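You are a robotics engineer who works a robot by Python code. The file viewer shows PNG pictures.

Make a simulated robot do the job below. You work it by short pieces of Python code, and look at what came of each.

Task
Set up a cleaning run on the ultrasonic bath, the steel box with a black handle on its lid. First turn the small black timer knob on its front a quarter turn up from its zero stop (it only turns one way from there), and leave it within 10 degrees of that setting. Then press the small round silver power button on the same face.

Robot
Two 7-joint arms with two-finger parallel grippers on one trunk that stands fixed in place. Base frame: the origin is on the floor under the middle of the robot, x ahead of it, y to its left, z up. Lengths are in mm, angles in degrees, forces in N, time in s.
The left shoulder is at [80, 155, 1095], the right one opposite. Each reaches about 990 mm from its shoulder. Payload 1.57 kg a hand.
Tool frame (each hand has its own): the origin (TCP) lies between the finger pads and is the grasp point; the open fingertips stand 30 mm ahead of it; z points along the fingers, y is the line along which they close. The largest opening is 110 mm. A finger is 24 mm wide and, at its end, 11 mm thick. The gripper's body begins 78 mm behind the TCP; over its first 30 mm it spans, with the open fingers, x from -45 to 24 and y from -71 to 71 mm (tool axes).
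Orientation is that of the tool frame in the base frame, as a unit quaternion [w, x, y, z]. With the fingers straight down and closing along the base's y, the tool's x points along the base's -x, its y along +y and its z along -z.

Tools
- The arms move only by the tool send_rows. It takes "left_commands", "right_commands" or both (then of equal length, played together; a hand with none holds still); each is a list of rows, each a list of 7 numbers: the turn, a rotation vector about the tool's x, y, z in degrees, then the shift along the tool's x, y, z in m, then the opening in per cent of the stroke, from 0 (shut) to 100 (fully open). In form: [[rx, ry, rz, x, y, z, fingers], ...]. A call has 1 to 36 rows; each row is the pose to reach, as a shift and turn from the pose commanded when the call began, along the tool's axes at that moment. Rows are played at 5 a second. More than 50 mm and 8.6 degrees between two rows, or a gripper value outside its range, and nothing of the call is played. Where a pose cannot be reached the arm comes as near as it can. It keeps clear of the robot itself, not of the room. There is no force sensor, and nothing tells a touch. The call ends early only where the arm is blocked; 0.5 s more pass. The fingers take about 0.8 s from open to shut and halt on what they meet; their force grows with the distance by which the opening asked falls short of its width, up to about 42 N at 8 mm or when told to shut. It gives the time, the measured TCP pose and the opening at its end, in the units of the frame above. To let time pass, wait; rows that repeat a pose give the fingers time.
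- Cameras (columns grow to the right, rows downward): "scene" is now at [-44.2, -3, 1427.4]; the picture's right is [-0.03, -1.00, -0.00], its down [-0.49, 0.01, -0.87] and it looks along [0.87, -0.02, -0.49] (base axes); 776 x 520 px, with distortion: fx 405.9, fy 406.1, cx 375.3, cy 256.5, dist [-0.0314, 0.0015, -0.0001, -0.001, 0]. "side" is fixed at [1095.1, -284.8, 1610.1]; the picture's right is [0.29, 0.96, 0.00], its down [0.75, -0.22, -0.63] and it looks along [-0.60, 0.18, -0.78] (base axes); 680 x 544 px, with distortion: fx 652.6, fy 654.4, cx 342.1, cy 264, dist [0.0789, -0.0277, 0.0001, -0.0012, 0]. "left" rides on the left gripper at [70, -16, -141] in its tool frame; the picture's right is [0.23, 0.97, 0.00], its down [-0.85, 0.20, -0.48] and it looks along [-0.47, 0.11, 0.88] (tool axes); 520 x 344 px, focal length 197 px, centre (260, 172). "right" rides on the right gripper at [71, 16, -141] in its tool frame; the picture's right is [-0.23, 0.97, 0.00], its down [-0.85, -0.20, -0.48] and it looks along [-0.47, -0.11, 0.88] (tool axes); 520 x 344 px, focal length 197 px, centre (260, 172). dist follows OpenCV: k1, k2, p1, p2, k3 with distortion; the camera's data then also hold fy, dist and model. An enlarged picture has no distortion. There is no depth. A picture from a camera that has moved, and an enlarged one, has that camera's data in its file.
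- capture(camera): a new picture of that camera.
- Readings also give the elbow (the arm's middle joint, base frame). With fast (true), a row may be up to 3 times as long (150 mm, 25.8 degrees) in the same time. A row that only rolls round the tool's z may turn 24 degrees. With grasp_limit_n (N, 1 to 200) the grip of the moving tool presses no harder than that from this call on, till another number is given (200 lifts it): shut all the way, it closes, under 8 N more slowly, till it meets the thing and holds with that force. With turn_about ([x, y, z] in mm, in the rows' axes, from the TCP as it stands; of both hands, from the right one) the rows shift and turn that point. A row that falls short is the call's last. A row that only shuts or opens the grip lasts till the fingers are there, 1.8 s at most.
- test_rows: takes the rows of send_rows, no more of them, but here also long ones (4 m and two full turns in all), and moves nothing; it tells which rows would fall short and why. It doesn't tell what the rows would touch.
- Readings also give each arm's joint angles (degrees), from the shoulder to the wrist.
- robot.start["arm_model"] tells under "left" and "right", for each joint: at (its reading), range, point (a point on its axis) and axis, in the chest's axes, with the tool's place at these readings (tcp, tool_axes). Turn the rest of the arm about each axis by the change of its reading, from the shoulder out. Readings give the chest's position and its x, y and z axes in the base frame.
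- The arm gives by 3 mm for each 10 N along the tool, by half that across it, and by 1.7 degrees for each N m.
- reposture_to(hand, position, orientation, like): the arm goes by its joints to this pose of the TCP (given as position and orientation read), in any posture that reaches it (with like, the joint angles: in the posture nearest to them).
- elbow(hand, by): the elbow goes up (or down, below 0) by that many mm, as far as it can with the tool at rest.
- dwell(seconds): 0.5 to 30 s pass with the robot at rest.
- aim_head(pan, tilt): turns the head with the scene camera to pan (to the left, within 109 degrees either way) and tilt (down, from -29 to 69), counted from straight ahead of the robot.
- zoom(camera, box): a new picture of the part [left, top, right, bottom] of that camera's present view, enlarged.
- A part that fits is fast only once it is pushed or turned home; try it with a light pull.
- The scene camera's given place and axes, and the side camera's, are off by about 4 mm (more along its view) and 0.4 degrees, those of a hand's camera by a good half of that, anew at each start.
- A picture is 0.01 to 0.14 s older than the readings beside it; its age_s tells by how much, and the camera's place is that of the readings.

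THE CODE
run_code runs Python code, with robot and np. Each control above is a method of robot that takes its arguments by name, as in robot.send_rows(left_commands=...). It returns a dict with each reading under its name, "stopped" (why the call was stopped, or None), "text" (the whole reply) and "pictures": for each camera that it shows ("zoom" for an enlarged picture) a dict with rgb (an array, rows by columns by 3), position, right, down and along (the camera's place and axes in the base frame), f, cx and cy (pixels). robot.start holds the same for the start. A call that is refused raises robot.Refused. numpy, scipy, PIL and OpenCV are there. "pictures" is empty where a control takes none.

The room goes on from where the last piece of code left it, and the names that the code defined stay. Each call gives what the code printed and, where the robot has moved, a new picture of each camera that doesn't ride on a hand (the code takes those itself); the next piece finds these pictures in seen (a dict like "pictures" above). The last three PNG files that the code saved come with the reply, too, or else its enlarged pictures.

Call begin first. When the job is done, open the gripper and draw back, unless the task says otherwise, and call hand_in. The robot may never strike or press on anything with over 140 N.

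Request:
begin()

```text
The code runs in /workdir/runs/start0.
clock: 0.0
left_position: [502.0, 103.7, 1164.3]
left_orientation: [-0.001, 0.0, 1.0, 0.0]
left_gripper_width: 110.1
left_joint angles: [-13.2, 7.6, 0.2, 102.3, -9.4, 72.4, 16.5]
left_elbow: [168.6, 195.4, 1478.6]
right_position: [538.4, -297.3, 1165.8]
right_orientation: [0.0, 0.0, 1.0, 0.0]
right_gripper_width: 110.0
right_joint angles: [10.3, 11.4, -1.0, 91.9, -9.1, 74.9, -9.0]
right_elbow: [192.8, -234.7, 1464.7]
chest position: [82.9, 0.7, 1094.2]
chest axes: [[1.0, 0.0, -0.0028], [0.0, 1.0, 0.0004], [0.0028, -0.0004, 1.0]]
head pan, tilt: [-1.5, 29.1]
at 0 s; pictures: scene, side
```

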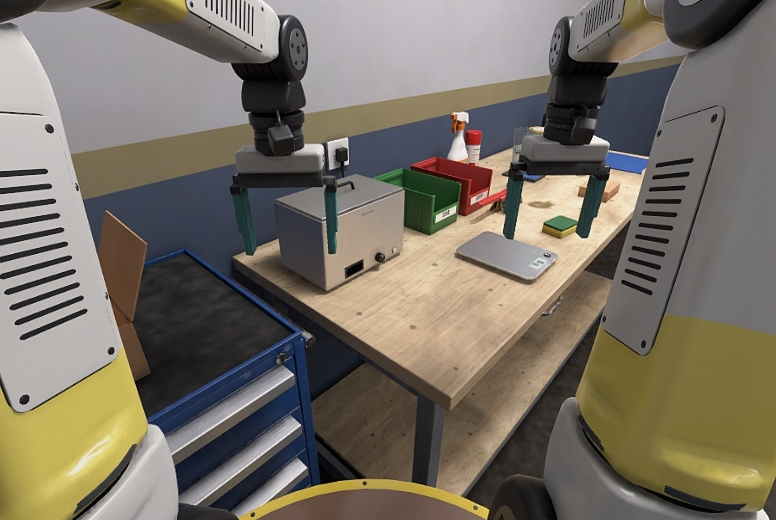

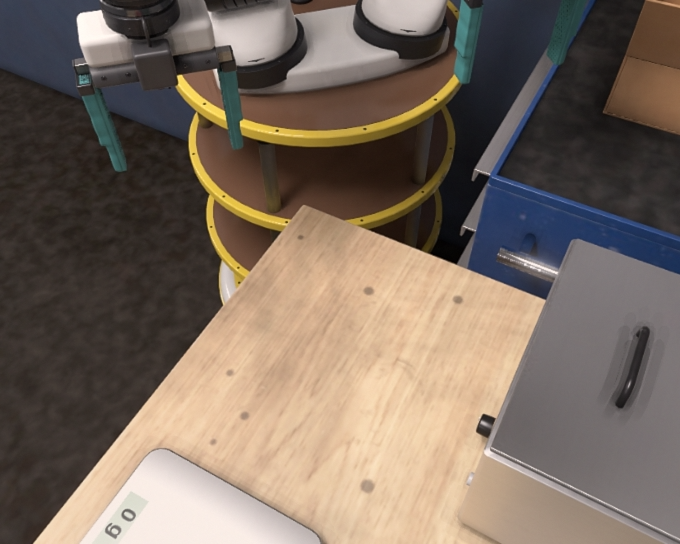

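```python
from PIL import Image
print(robot.start.keys())
print(robot.start['arm_model'])
z1=robot.zoom(camera='scene',box=[320,215,420,300])
z2=robot.zoom(camera='side',box=[430,380,550,520])
z3=robot.zoom(camera='scene',box=[260,150,440,310])
for z in (z1,z2,z3):
    p=z['pictures']['zoom']; print({k:v for k,v in p.items() if k!='rgb'}, p['rgb'].shape)
print({k:v for k,v in robot.start['pictures']['scene'].items() if k!='rgb'})
```

```text
dict_keys(['stopped', 'text', 'clock', 'left_position', 'left_orientation', 'left_gripper_width', 'left_joint angles', 'left_elbow', 'right_position', 'right_orientation', 'right_gripper_width', 'right_joint angles', 'right_elbow', 'chest position', 'chest axes', 'head pan, tilt', 'pictures', 'arm_model'])
{'left': {'at': [-13.21, 7.59, 0.22, 102.27, -9.41, 72.41, 16.45], 'range': [[-129.0, 129.0], [-84.0, 118.0], [-147.0, 147.0], [2.0, 147.0], [-164.0, 164.0], [-115.0, 115.0], [-172.0, 172.0]], 'point': [[-2.6, 131.4, -147.8], [-3.0, 155.4, 0.3], [11.8, 170.5, 116.0], [83.5, 196.2, 382.6], [198.0, 168.9, 385.7], [414.6, 105.1, 315.2], [414.9, 105.0, 245.2]], 'axis': [[-0.0027, 0.1597, 0.9872], [0.229, 0.961, -0.1548], [-0.1259, -0.1285, -0.9837], [0.2327, 0.9601, -0.1552], [-0.9156, 0.2701, 0.298], [0.2832, 0.9591, 0.0009], [-0.0045, 0.0004, 1.0]], 'slides': [False, False, False, False, False, False, False], 'tcp': [415.7, 105.0, 72.2], 'tool_axes': [[-1.0, 0.0, -0.0045], [0.0, 1.0, -0.0004], [0.0045, -0.0004, -1.0]]}, 'right': {'at': [10.29, 11.45, -1.0, 91.9, -9.09, 74.93, -9.03], 'range': [[-129.0, 129.0], [-84.0, 118.0], [-147.0, 147.0], [2.0, 147.0], [-164.0, 164.0], [-115.0, 115.0], [-172.0, 172.0]], 'point': [[-2.6, -130.8, -147.7], [-3.0, -154.6, 0.4], [19.6, -177.0, 113.6], [109.6, -235.5, 369.3], [224.5, -259.9, 377.6], [450.3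, -295.8, 317.2], [450.6, -295.9, 247.2]], 'axis': [[0.0027, 0.159, -0.9873], [0.1781, 0.9714, 0.1569], [0.1926, -0.1908, 0.9625], [0.1949, 0.9688, 0.153], [0.9548, -0.1517, -0.2555], [0.157, 0.9876, 0.0003], [0.0046, -0.0004, -1.0]], 'slides': [False, False, False, False, False, False, False], 'tcp': [451.4, -295.9, 74.2], 'tool_axes': [[-1.0, 0.0, -0.0046], [0.0, 1.0, -0.0004], [0.0046, -0.0004, -1.0]]}}
{'position': array([ -44.2,   -3. , 1427.4]), 'right': array([-2.630e-02, -9.997e-01, -3.000e-04]), 'down': array([-0.4891,  0.0131, -0.8721]), 'along': array([ 0.8718, -0.0228, -0.4893]), 'f': 2478.5, 'cx': 420.0, 'cy': 253.5, 'age_s': 0.053} (519, 776, 3)
{'position': array([1095.1, -284.8, 1610.1]), 'right': array([0.2883, 0.9575, 0.    ]), 'down': array([ 0.7454, -0.2245, -0.6277]), 'along': array([-0.601 ,  0.181 , -0.7785]), 'f': 2585.6, 'cx': -240.7, 'cy': -454.2, 'age_s': 0.04} (545, 680, 3)
{'position': array([ -44.2,   -3. , 1427.4]), 'right': array([-2.630e-02, -9.997e-01, -3.000e-04]), 'down': array([-0.4891,  0.0131, -0.8721]), 'along': array([ 0.8718, -0.0228, -0.4893]), 'f': 1313.8, 'cx': 470.0, 'cy': 345.7, 'age_s': 0.053} (519, 776, 3)
{'position': array([ -44.2,   -3. , 1427.4]), 'right': array([-2.630e-02, -9.997e-01, -3.000e-04]), 'down': array([-0.4891,  0.0131, -0.8721]), 'along': array([ 0.8718, -0.0228, -0.4893]), 'f': 405.9, 'cx': 375.3, 'cy': 256.5, 'fy': 406.1, 'dist': array([-0.0314,  0.0015, -0.0001, -0.001 ,  0.    ]), 'model': 'radial', 'age_s': 0.053}
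at 0 s; pictures: 002_zoom.png, 003_zoom.png, 004_zoom.png
```

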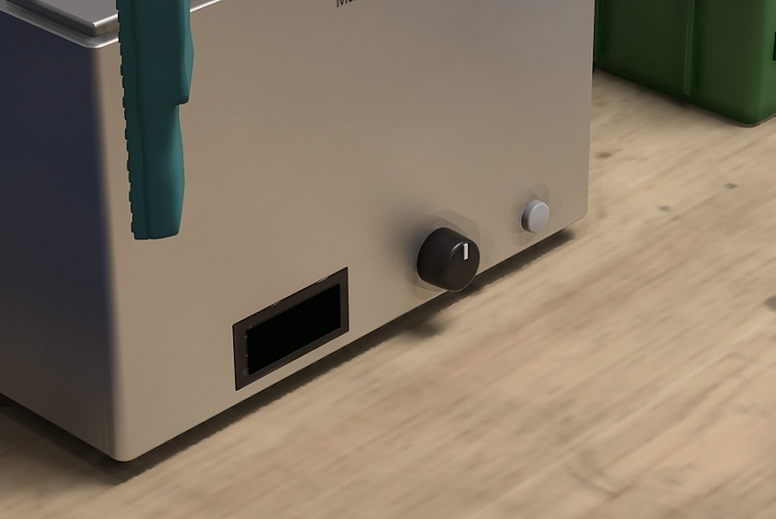

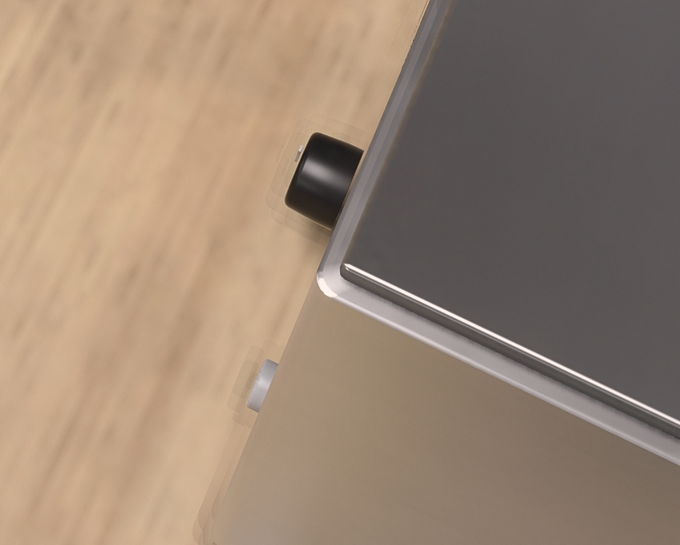

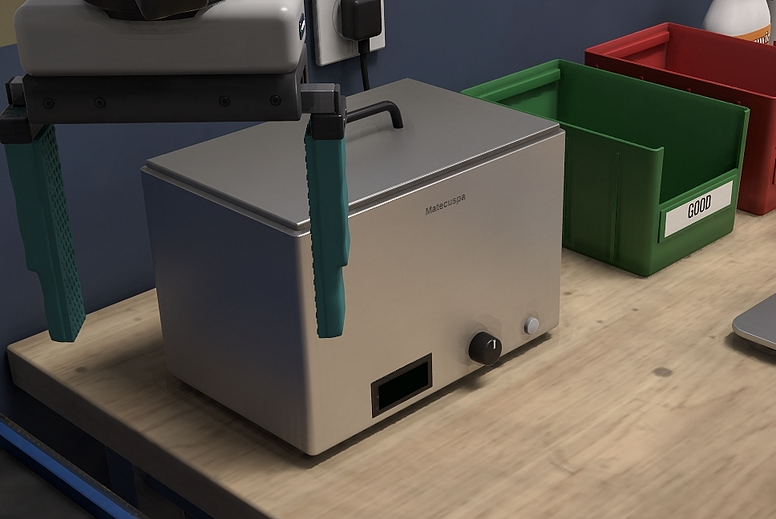

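```python
import cv2
from scipy.spatial.transform import Rotation as Rot
np.set_printoptions(precision=2,suppress=True,linewidth=150)
def ray(p,u,v):
    if 'dist' in p:
        K=np.array([[p['f'],0,p['cx']],[0,p.get('fy',p['f']),p['cy']],[0,0,1]])
        x,y=cv2.undistortPoints(np.array([[[u,v]]],float),K,np.array(p['dist'],float))[0,0]
    else:
        x,y=(u-p['cx'])/p['f'],(v-p['cy'])/p['f']
    d=np.array(p['right'])*x+np.array(p['down'])*y+np.array(p['along'])
    return np.array(p['position'],float),d/np.linalg.norm(d)
def tri(*obs):
    A=np.zeros((3,3));b=np.zeros(3);rs=[ray(*o) for o in obs]
    for o,d in rs:
        M=np.eye(3)-np.outer(d,d);A+=M;b+=M@o
    X=np.linalg.solve(A,b)
    return X,[round(float(np.linalg.norm(np.cross(X-o,d))),1) for o,d in rs]
def proj(p,X):
    d=np.array(X)-p['position'];x,y,z=d@p['right'],d@p['down'],d@p['along']
    x/=z;y/=z
    if 'dist' in p:
        k1,k2,p1,p2,k3=p['dist'];r=x*x+y*y;s=1+k1*r+k2*r*r+k3*r**3
        x,y=x*s+2*p1*x*y+p2*(r+2*x*x),y*s+p1*(r+2*y*y)+2*p2*x*y
    return np.array([p['cx']+p['f']*x,p['cy']+p.get('fy',p['f'])*y])
def onz(p,u,v,z):
    o,d=ray(p,u,v);return o+d*(z-o[2])/d[2]
Z1,Z2,Z3=[z['pictures']['zoom'] for z in (z1,z2,z3)]
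SC=robot.start['pictures']['scene'];SD=robot.start['pictures']['side']
print('knob',tri((Z1,463,265),(Z2,295,170)))
print('mark',tri((Z1,466,251),(Z2,299,151)))
print('btn',tri((Z1,539,217),(Z2,256,385)))
print('TR corner',tri((Z3,565,130),(Z2,322,283)))
print('lid TR',tri((Z3,560,123),(Z2,343,266)))
print('lid TL',tri((Z3,299,222),(SD,576,239)))
print('BR',tri((Z1,585,218),(SD,461,521)))
print('table corner',tri((SC,451,398),(SD,304,205)))
```

```text
knob (array([831.01, -45.1 , 929.91]), [1.8, 1.8])
mark (array([829.05, -45.33, 937.82]), [0.9, 0.9])
btn (array([883.03, -79.3 , 923.62]), [1.3, 1.3])
TR corner (array([ 914.17, -102.45, 1077.82]), [1.4, 1.4])
lid TR (array([ 913.92,  -98.44, 1083.54]), [1.5, 1.5])
lid TL (array([ 728.53,   85.03, 1085.26]), [1.1, 1.1])
BR (array([ 915.71, -101.06,  905.51]), [0.1, 0.1])
table corner (array([ 419.27, -140.75,  897.58]), [0.6, 0.6])
at 0 s; pictures: none, as the robot has not moved
```

```python
def q2R(q): return Rot.from_quat([q[1],q[2],q[3],q[0]]).as_matrix()
def R2q(R):
    q=Rot.from_matrix(R).as_quat();return [q[3],q[0],q[1],q[2]]
cmd={h:[np.array(robot.start[h+'_position'],float),q2R(robot.start[h+'_orientation']),100.0] for h in('left','right')}
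last=robot.start
def mkrows(h,poses,grip=None):
    p0,R0,g=cmd[h];g=g if grip is None else grip
    return [[*map(float,Rot.from_matrix(R0.T@R).as_rotvec(degrees=True)),*map(float,R0.T@(p-p0)/1000),float(g)] for p,R in poses]
def interp(p0,R0,p1,R1,smm=25,sdeg=5):
    rv=Rot.from_matrix(R0.T@R1).as_rotvec()
    n=int(max(1,np.ceil(np.linalg.norm(p1-p0)/smm),np.ceil(np.degrees(np.linalg.norm(rv))/sdeg)))
    return [(p0+(p1-p0)*i/n,R0@Rot.from_rotvec(rv*i/n).as_matrix()) for i in range(1,n+1)]
def play(h,poses,grip=None,quiet=False,**kw):
    global last
    for i in range(0,len(poses),36):
        ch=poses[i:i+36]
        r=robot.send_rows(**{h+'_commands':mkrows(h,ch,grip)},**kw);last=r
        cmd[h]=[ch[-1][0].copy(),ch[-1][1].copy(),cmd[h][2] if grip is None else grip]
        if r['stopped']:
            print('STOPPED',r['text']);return r
    if not quiet:
        e=np.array(r[h+'_position'])-cmd[h][0];er=Rot.from_matrix(q2R(r[h+'_orientation'])@cmd[h][1].T).as_rotvec(degrees=True)
        print(h,'at',r[h+'_position'],'err',e,'rot err',er,'w',r[h+'_gripper_width'],'j',r[h+'_joint angles'],'t',r['clock'])
    return r
def move(h,p,R=None,grip=None,smm=25,sdeg=5,**kw):
    R=cmd[h][1] if R is None else R
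    return play(h,interp(cmd[h][0],cmd[h][1],np.array(p,float),R,smm,sdeg),grip,**kw)
def test(h,poses):
    print(robot.test_rows(**{h+'_commands':mkrows(h,poses)})['text'])
up=np.array([0,0,1.])
def setface(yaw):
    global A,T,N
    A=np.array([np.cos(np.radians(yaw)),np.sin(np.radians(yaw)),0]);N=-A;T=np.cross(A,up)
setface(45.3)
def toolR(th,roll=0):
    z=A*np.cos(np.radians(th))-up*np.sin(np.radians(th));y=-T;x=np.cross(y,z)
    return Rot.from_rotvec(A*np.radians(roll)).as_matrix()@np.column_stack([x,y,z])  # roll>0: clockwise seen from front
K=np.array([831,-45.1,930.])
print(T)
for uv in [(455,251),(487,232),(557,254),(531,281)]: print('scale',onz(SC,*uv,912))
Rv=toolR(45);pv=K-Rv[:,2]*110
print(pv)
test('right',[(pv,Rv)])
test('right',[(pv,Rv)]+[(K-toolR(45,r)[:,2]*25,toolR(45,r)) for r in (0,-25,-45,-25,0,25,45,55)])
```

```text
[ 0.71 -0.7   0.  ]
scale [ 898.31 -240.04  912.  ]
scale [1011.27 -356.68  912.  ]
scale [ 874.66 -507.55  912.  ]
scale [ 746.45 -390.52  912.  ]
[ 776.29 -100.39 1007.78]
every row is in reach
every row is in reach
at 0 s; pictures: scene, side
```

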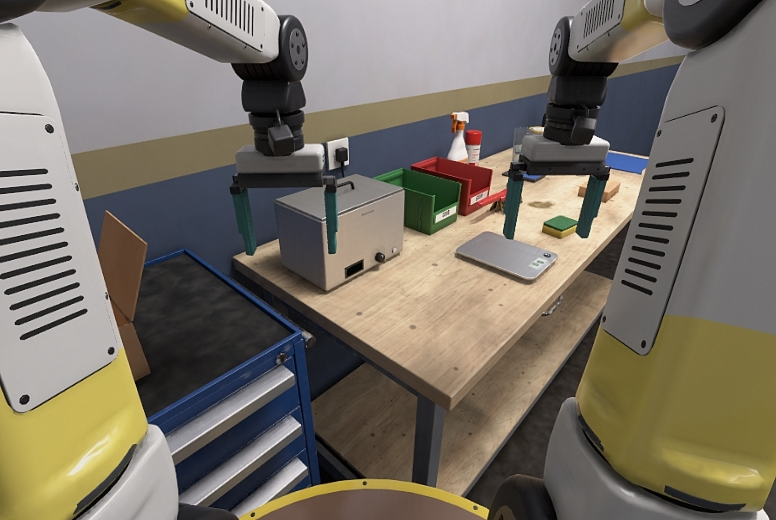

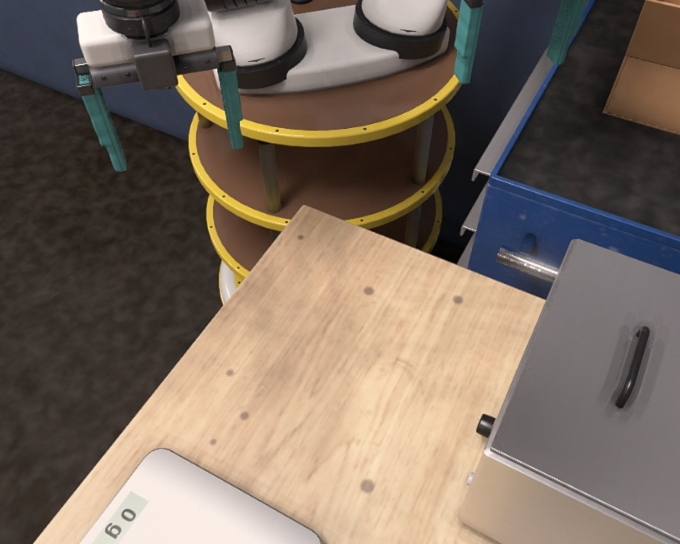

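```python
move('right',pv+np.array([-30,-30,40]),Rv,grip=50)
move('right',pv,Rv)
c1=robot.capture(camera='right')['pictures']['right']
Image.fromarray(c1['rgb']).resize((1040,688),Image.LANCZOS).save('a.png')
def zoomat(cam,X,half,p=None):
    p=p or robot.capture(camera=cam)['pictures'][cam]
    u,v=proj(p,X);H,W=p['rgb'].shape[:2];hh=half*H/W
    u=min(max(u,half),W-half);v=min(max(v,hh),H-hh)
    return robot.zoom(camera=cam,box=[int(round(u-half)),int(round(v-hh)),int(round(u+half)),int(round(v+hh))])['pictures']['zoom']
def save(p,name,s=1):
    im=Image.fromarray(p['rgb']);im=im.resize((im.width*s,im.height*s),Image.LANCZOS) if s!=1 else im;im.save(name)
B=np.array([883,-79.3,923.6])
h1=zoomat('right',K,43,c1);save(h1,'b.png',2)
h1b=zoomat('right',B,43,c1);save(h1b,'c.png',2)
print(proj(h1,K),proj(h1b,B))
```

```text
right at [743.2, -129.3, 1048.4] err [-3.09  1.09  0.62] rot err [ 0.2   0.01 -0.28] w 54.7 j [28.4, 34.8, 29.6, 94.2, 22.7, 27.5, -73.1] t 3.8
right at [774.6, -98.8, 1008.2] err [-1.69  1.59  0.42] rot err [ 0.2   0.01 -0.28] w 54.7 j [23.2, 41.6, 27.4, 89.6, 20.8, 24.0, -71.5] t 5.4
[257.21 170.11] [259.2  170.81]
at 5 s; pictures: scene, side, a.png, b.png, c.png
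```

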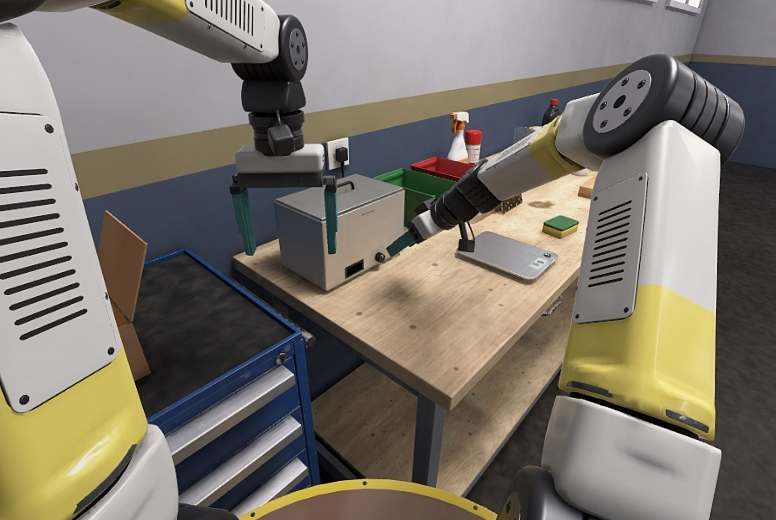

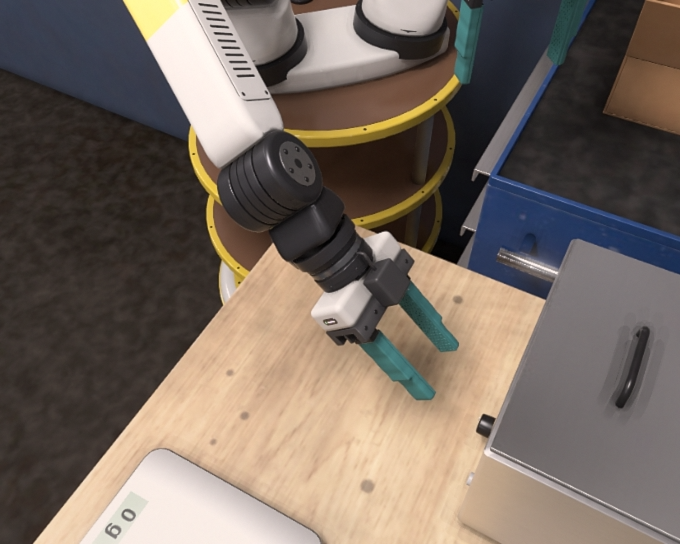

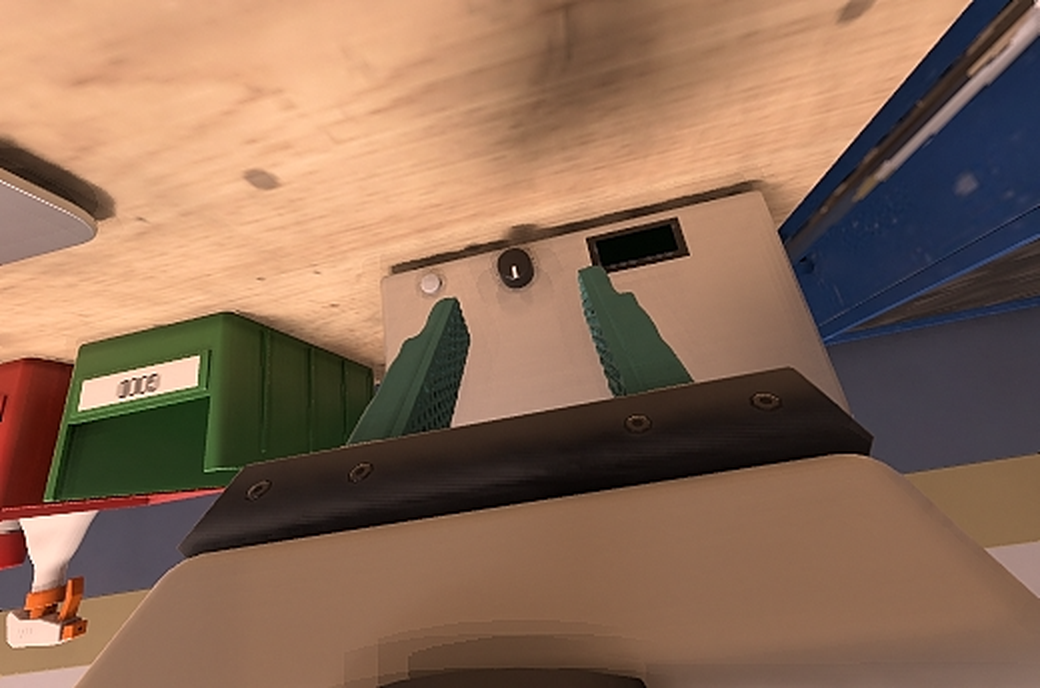

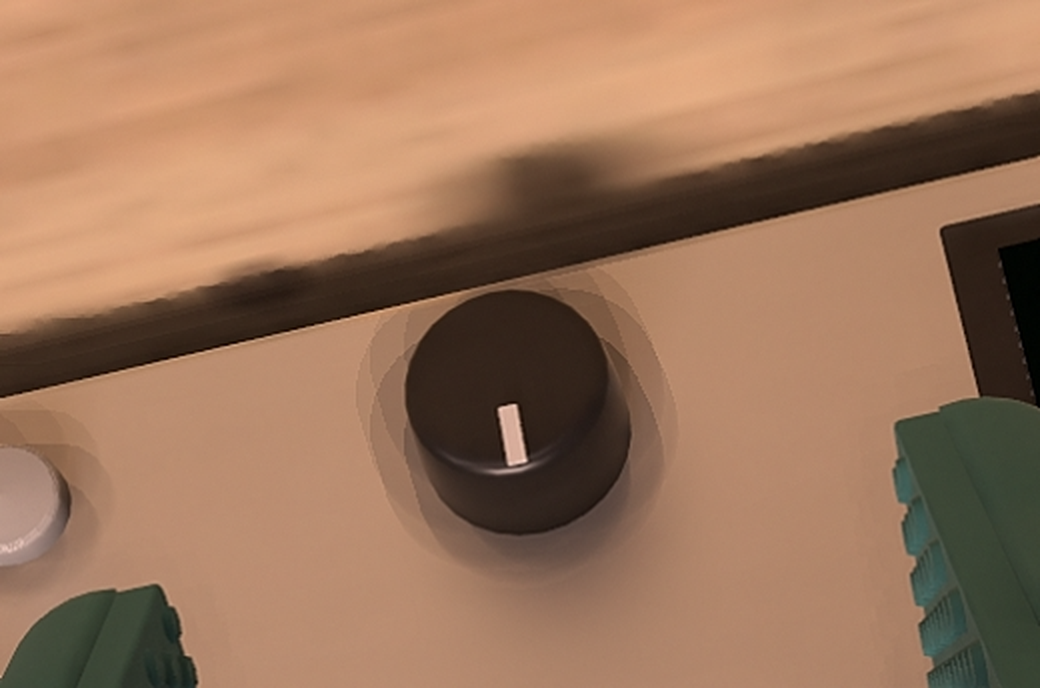

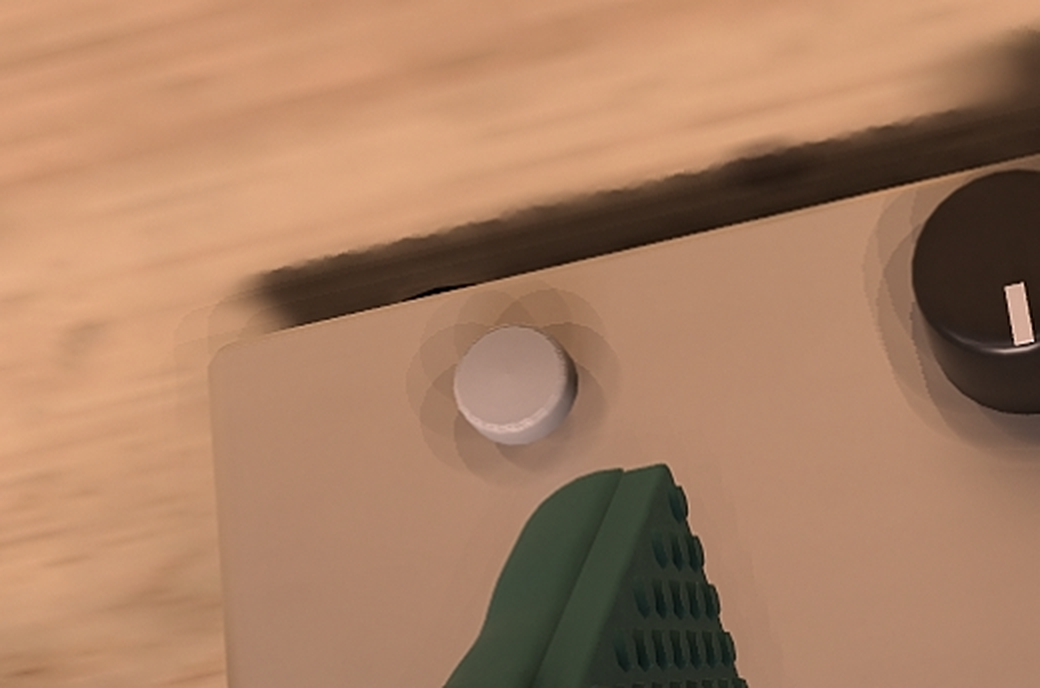

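```python
K=np.array([831,-45.1,927.])
views=[]
def grab(tag):
    c=robot.capture(camera='right');p=c['pictures']['right']
    zk=zoomat('right',K,43,p);zb=zoomat('right',B,43,p)
    v=dict(tag=tag,full=p,k=zk,b=zb,pos=np.array(last['right_position']),R=q2R(last['right_orientation']))
    views.append(v);return v
grab('v0')
for th,roll,d in [(45,-45,90),(45,0,70),(45,45,90),(30,0,100)]:
    R=toolR(th,roll);move('right',K-R[:,2]*d,R,grip=70);robot.dwell(seconds=0.5);grab((th,roll,d))
def sheet(ims,name,cols=2):
    h,w=ims[0].shape[:2];rows=(len(ims)+cols-1)//cols
    S=np.zeros((rows*h,cols*w,3),np.uint8)
    for i,m in enumerate(ims):
        m=m[:h,:w];S[(i//cols)*h:(i//cols)*h+m.shape[0],(i%cols)*w:(i%cols)*w+m.shape[1]]=m
    Image.fromarray(S).save(name)
sheet([v['k']['rgb'] for v in views],'a.png');sheet([v['b']['rgb'] for v in views],'b.png');sheet([v['full']['rgb'] for v in views],'c.png')
print([v['k']['rgb'].shape for v in views])
```

```text
right at [752.2, -58.2, 974.1] err [-2.05  0.48  2.1 ] rot err [0.33 0.3  0.19] w 76.8 j [5.9, 39.4, 16.7, 114.6, 13.3, -33.0, -84.2] t 7.6
right at [794.9, -79.0, 979.3] err [-1.28  1.28  2.8 ] rot err [-0.    0.15  0.05] w 76.8 j [19.1, 46.1, 24.5, 85.8, 21.8, 22.9, -72.2] t 10.2
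right at [816.3, -120.8, 972.9] err [-1.92  1.19  0.9 ] rot err [-0.3  -0.07 -0.19] w 76.8 j [21.7, 69.5, 24.4, 41.9, 29.2, 74.2, -48.1] t 13.0
right at [767.8, -105.1, 977.2] err [-2.28  1.56  0.2 ] rot err [-0.09 -0.    0.03] w 76.8 j [43.7, 54.6, 50.8, 97.7, 33.4, 10.3, -100.6] t 15.9
[(344, 520, 3), (344, 520, 3), (344, 520, 3), (344, 520, 3), (344, 520, 3)]
at 16 s; pictures: scene, side, a.png, b.png, c.png
```

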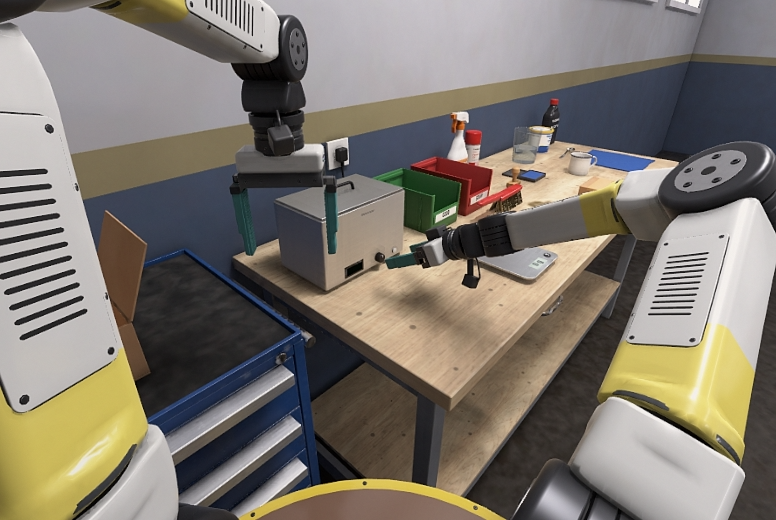

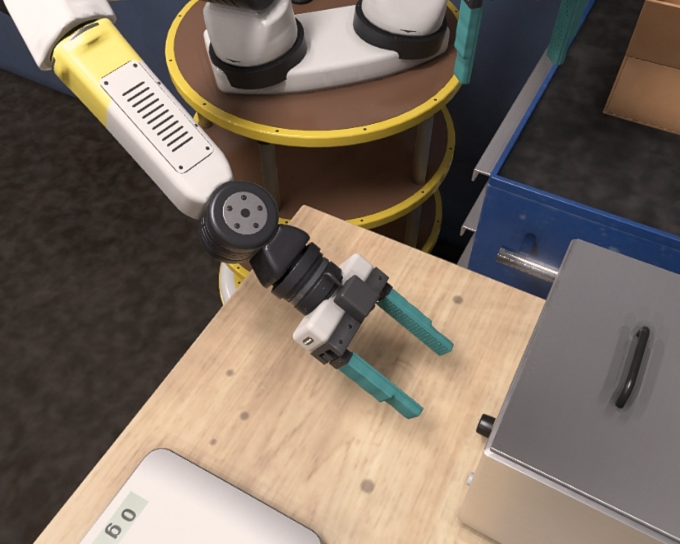

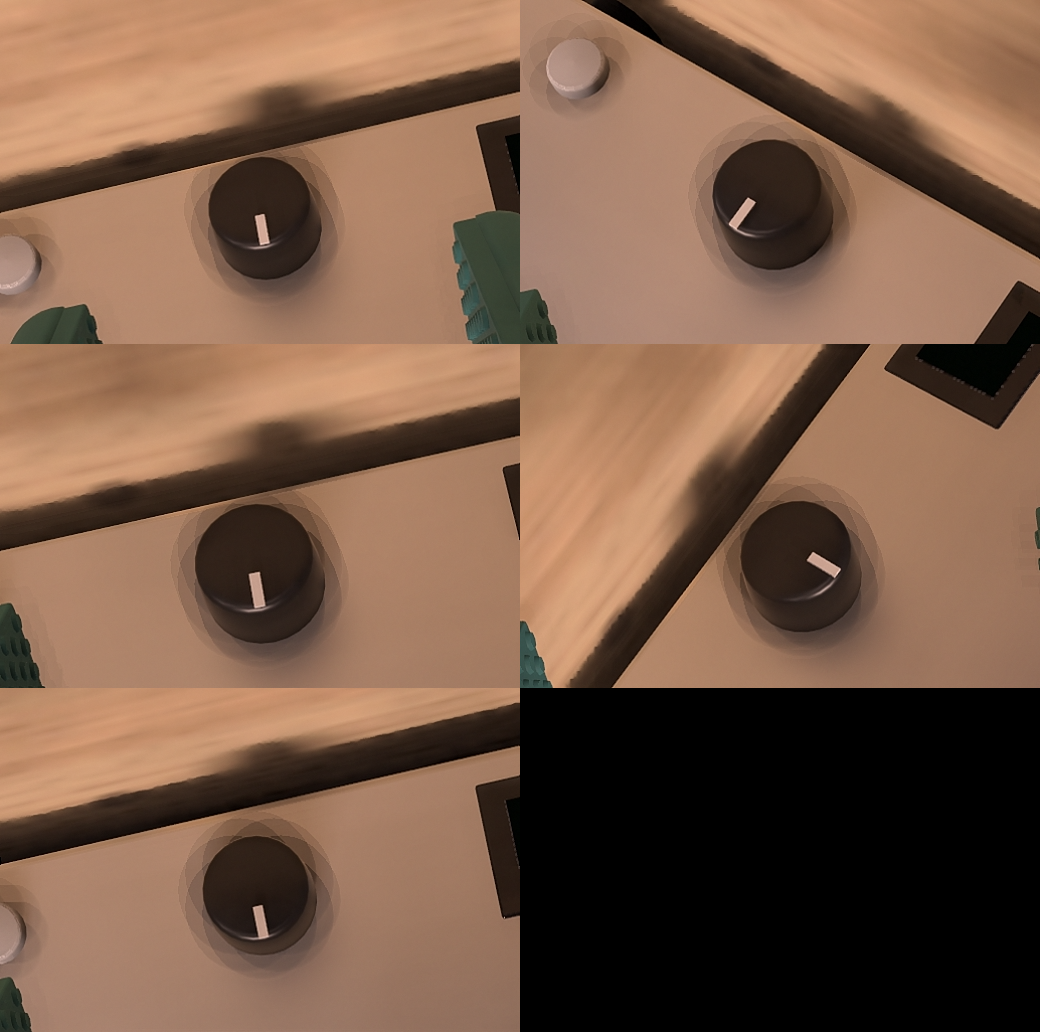

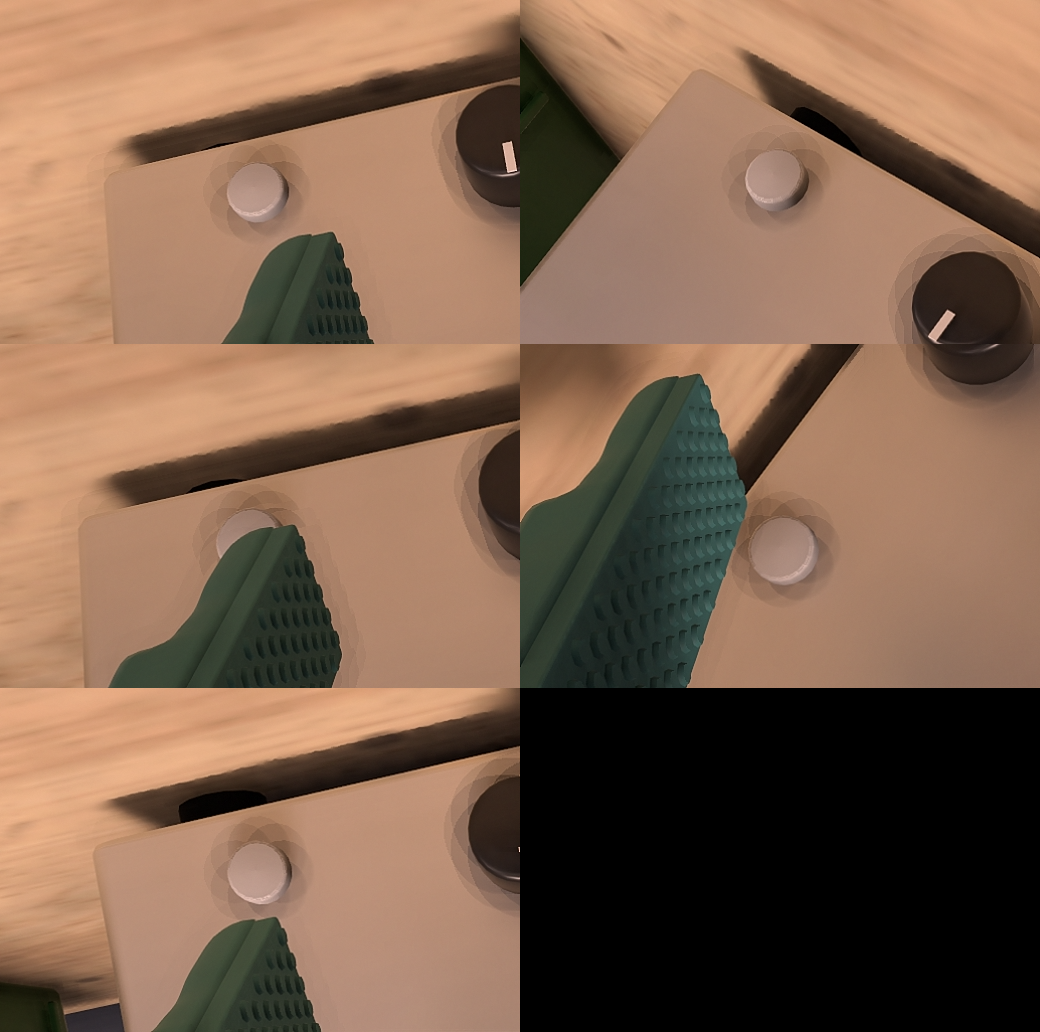

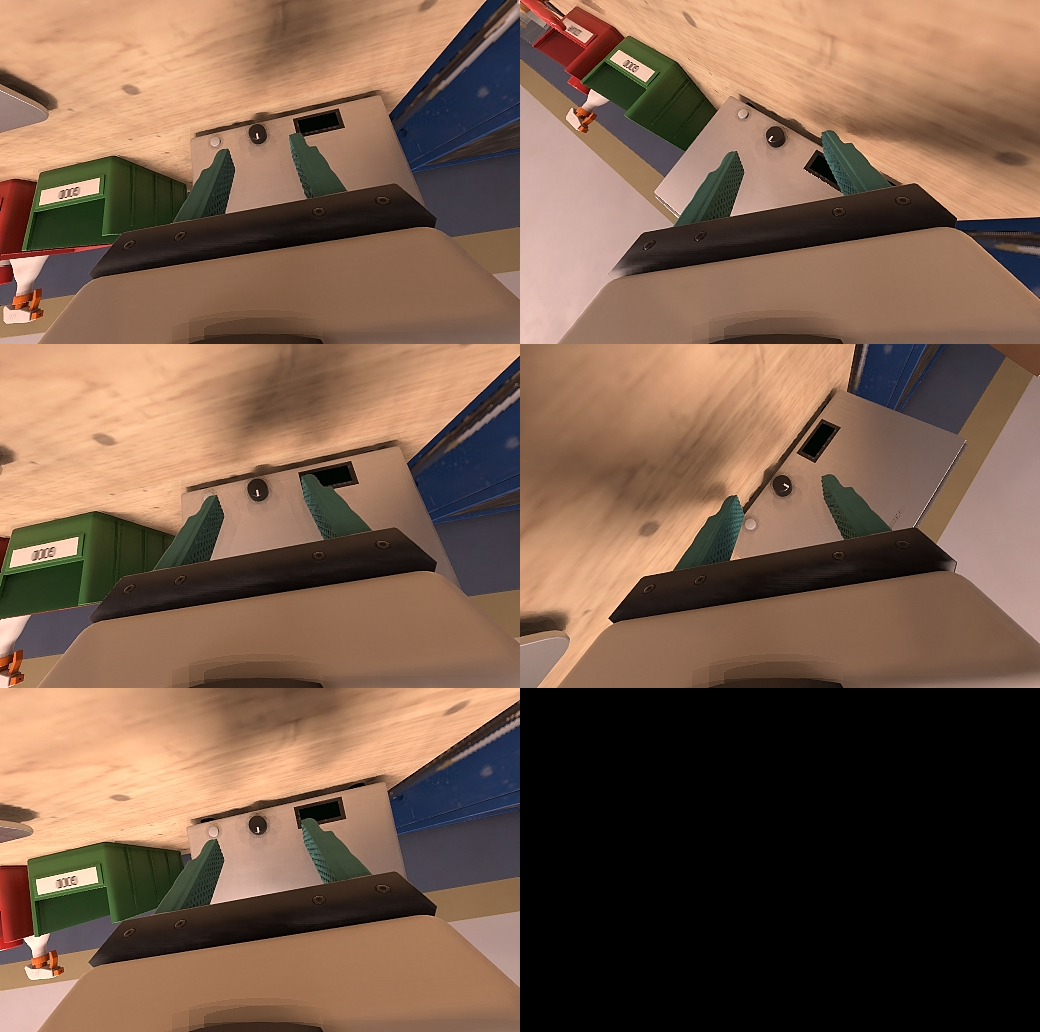

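```python
from scipy import ndimage as ndi
from scipy.optimize import least_squares
def knobmask(p,X):
    g=p['rgb'].astype(float);u,v=proj(p,X)
    m=g[...,0]<105
    m=ndi.binary_closing(m,iterations=1)
    return m
def markpts(p,X,rad=60):
    g=p['rgb'].astype(float).mean(2);u,v=proj(p,X)
    yy,xx=np.mgrid[:g.shape[0],:g.shape[1]]
    m=(g>150)&((xx-u)**2+(yy-v)**2<rad**2)
    lab,n=ndi.label(m);best=None
    for i in range(1,n+1):
        mm=lab==i
        if mm.sum()<40: continue
        ring=ndi.binary_dilation(mm,iterations=4)&~ndi.binary_dilation(mm,iterations=2)
        s=np.median(g[ring])
        if s<100 and (best is None or mm.sum()>best.sum()): best=mm
    return np.column_stack([xx[best],yy[best]]).astype(float)
mk=[markpts(v['k'],K+up*5) for v in views]
print([(len(m),m.mean(0)) for m in mk])
Xm,res=tri(*[(v['k'],*m.mean(0)) for v,m in zip(views,mk)]);print('mark',Xm,res)
bt=[(0,256,190),(1,254,178),(3,263,206),(4,258,184)]
Xb,res=tri(*[(views[i]['b'],u,v) for i,u,v in bt]);print('btn',Xb,res)
kc=[(259,202),(247,186),(253,212),(276,208),(256,201)]
Xk,res=tri(*[(v['k'],*c) for v,c in zip(views,kc)]);print('knob',Xk,res)
for v in views:
    p=v['k'];print(v['R'].T@(p['position']-v['pos']),v['R'].T@p['along'],p['f'])
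# with the scene & side
print(tri(*[(v['k'],*m.mean(0)) for v,m in zip(views,mk)],(Z1,466,251),(Z2,299,151)))
```

```text
[(265, array([261.77, 229.11])), (309, array([221.26, 213.89])), (274, array([256.18, 241.89])), (296, array([302.81, 219.53])), (286, array([260.34, 233.84]))]
mark [835.61 -44.64 938.82] [0.5, 1.2, 0.7, 0.9, 0.6]
btn [890.46 -77.6  924.81] [0.6, 1.3, 1.2, 0.6]
knob [837.42 -42.68 931.08] [0.6, 2.0, 0.8, 1.4, 0.7]
[  69.49   17.16 -139.93] [-0.47 -0.11  0.88] 1186.8
[  69.87   19.01 -139.75] [-0.47 -0.11  0.88] 1186.8
[  69.92   16.21 -141.18] [-0.47 -0.11  0.88] 1186.8
[  69.57   16.53 -141.49] [-0.47 -0.11  0.88] 1186.8
[  70.67   16.25 -140.12] [-0.47 -0.11  0.88] 1186.8
(array([832.22, -46.57, 939.68]), [1.1, 1.0, 1.6, 2.5, 0.3, 3.5, 2.4])
at 16 s; pictures: none, as the robot has not moved
```

```python
K=np.array([834,-44.5,930.5])
R=toolR(45,0);move('right',K-R[:,2]*60,R,grip=40);last=robot.dwell(seconds=1)
print(last['right_position'],cmd['right'][0],last['right_gripper_width'])
def tipbox(r=None):
    r=r or last
    P=np.array(r['right_position']);R=q2R(r['right_orientation']);w=r['right_gripper_width']/2
    segs=[]
    for s in(1,-1):
        c=[P+R@np.array([x,s*y,30]) for x,y in[(-12,w),(12,w),(12,w+11),(-12,w+11)]]
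        for i in range(4):
            segs.append((c[i],c[(i+1)%4]))
            if i<2: segs.append((c[i],c[i]-R[:,2]*30))
    return segs
def overlay(p,segs,s=2,pts=()):
    im=cv2.resize(p['rgb'],None,fx=s,fy=s,interpolation=cv2.INTER_CUBIC)
    f=lambda X:tuple(int(round((t+0.5)*s-0.5)) for t in proj(p,X))
    for a,b in segs: cv2.line(im,f(a),f(b),(255,255,0),1,cv2.LINE_AA)
    for X in pts: cv2.drawMarker(im,f(X),(255,0,0),cv2.MARKER_CROSS,10,1)
    return im
tip=np.array(last['right_position'])+R[:,2]*30
s1=zoomat('side',(tip+K)/2,57,SD);s2=zoomat('scene',(tip+K)/2,40,SC);s3=zoomat('right',tip,60)
cal0=dict(r=last,side=s1,scene=s2,hand=s3)
for p,n in((s1,'a'),(s2,'b'),(s3,'c')): Image.fromarray(overlay(p,tipbox(),2,[Xk,Xm])).save(n+'.png')
```

```text
right at [802.5, -75.0, 973.4] err [-1.66 -0.34  0.47] rot err [ 0.15 -0.06  0.2 ] w 43.7 j [16.0, 46.8, 20.3, 84.2, 28.7, 23.6, -77.5] t 17.6
[802.6, -74.6, 973.4] [804.16 -74.66 972.93] 43.7
at 19 s; pictures: scene, side, a.png, b.png, c.png
```

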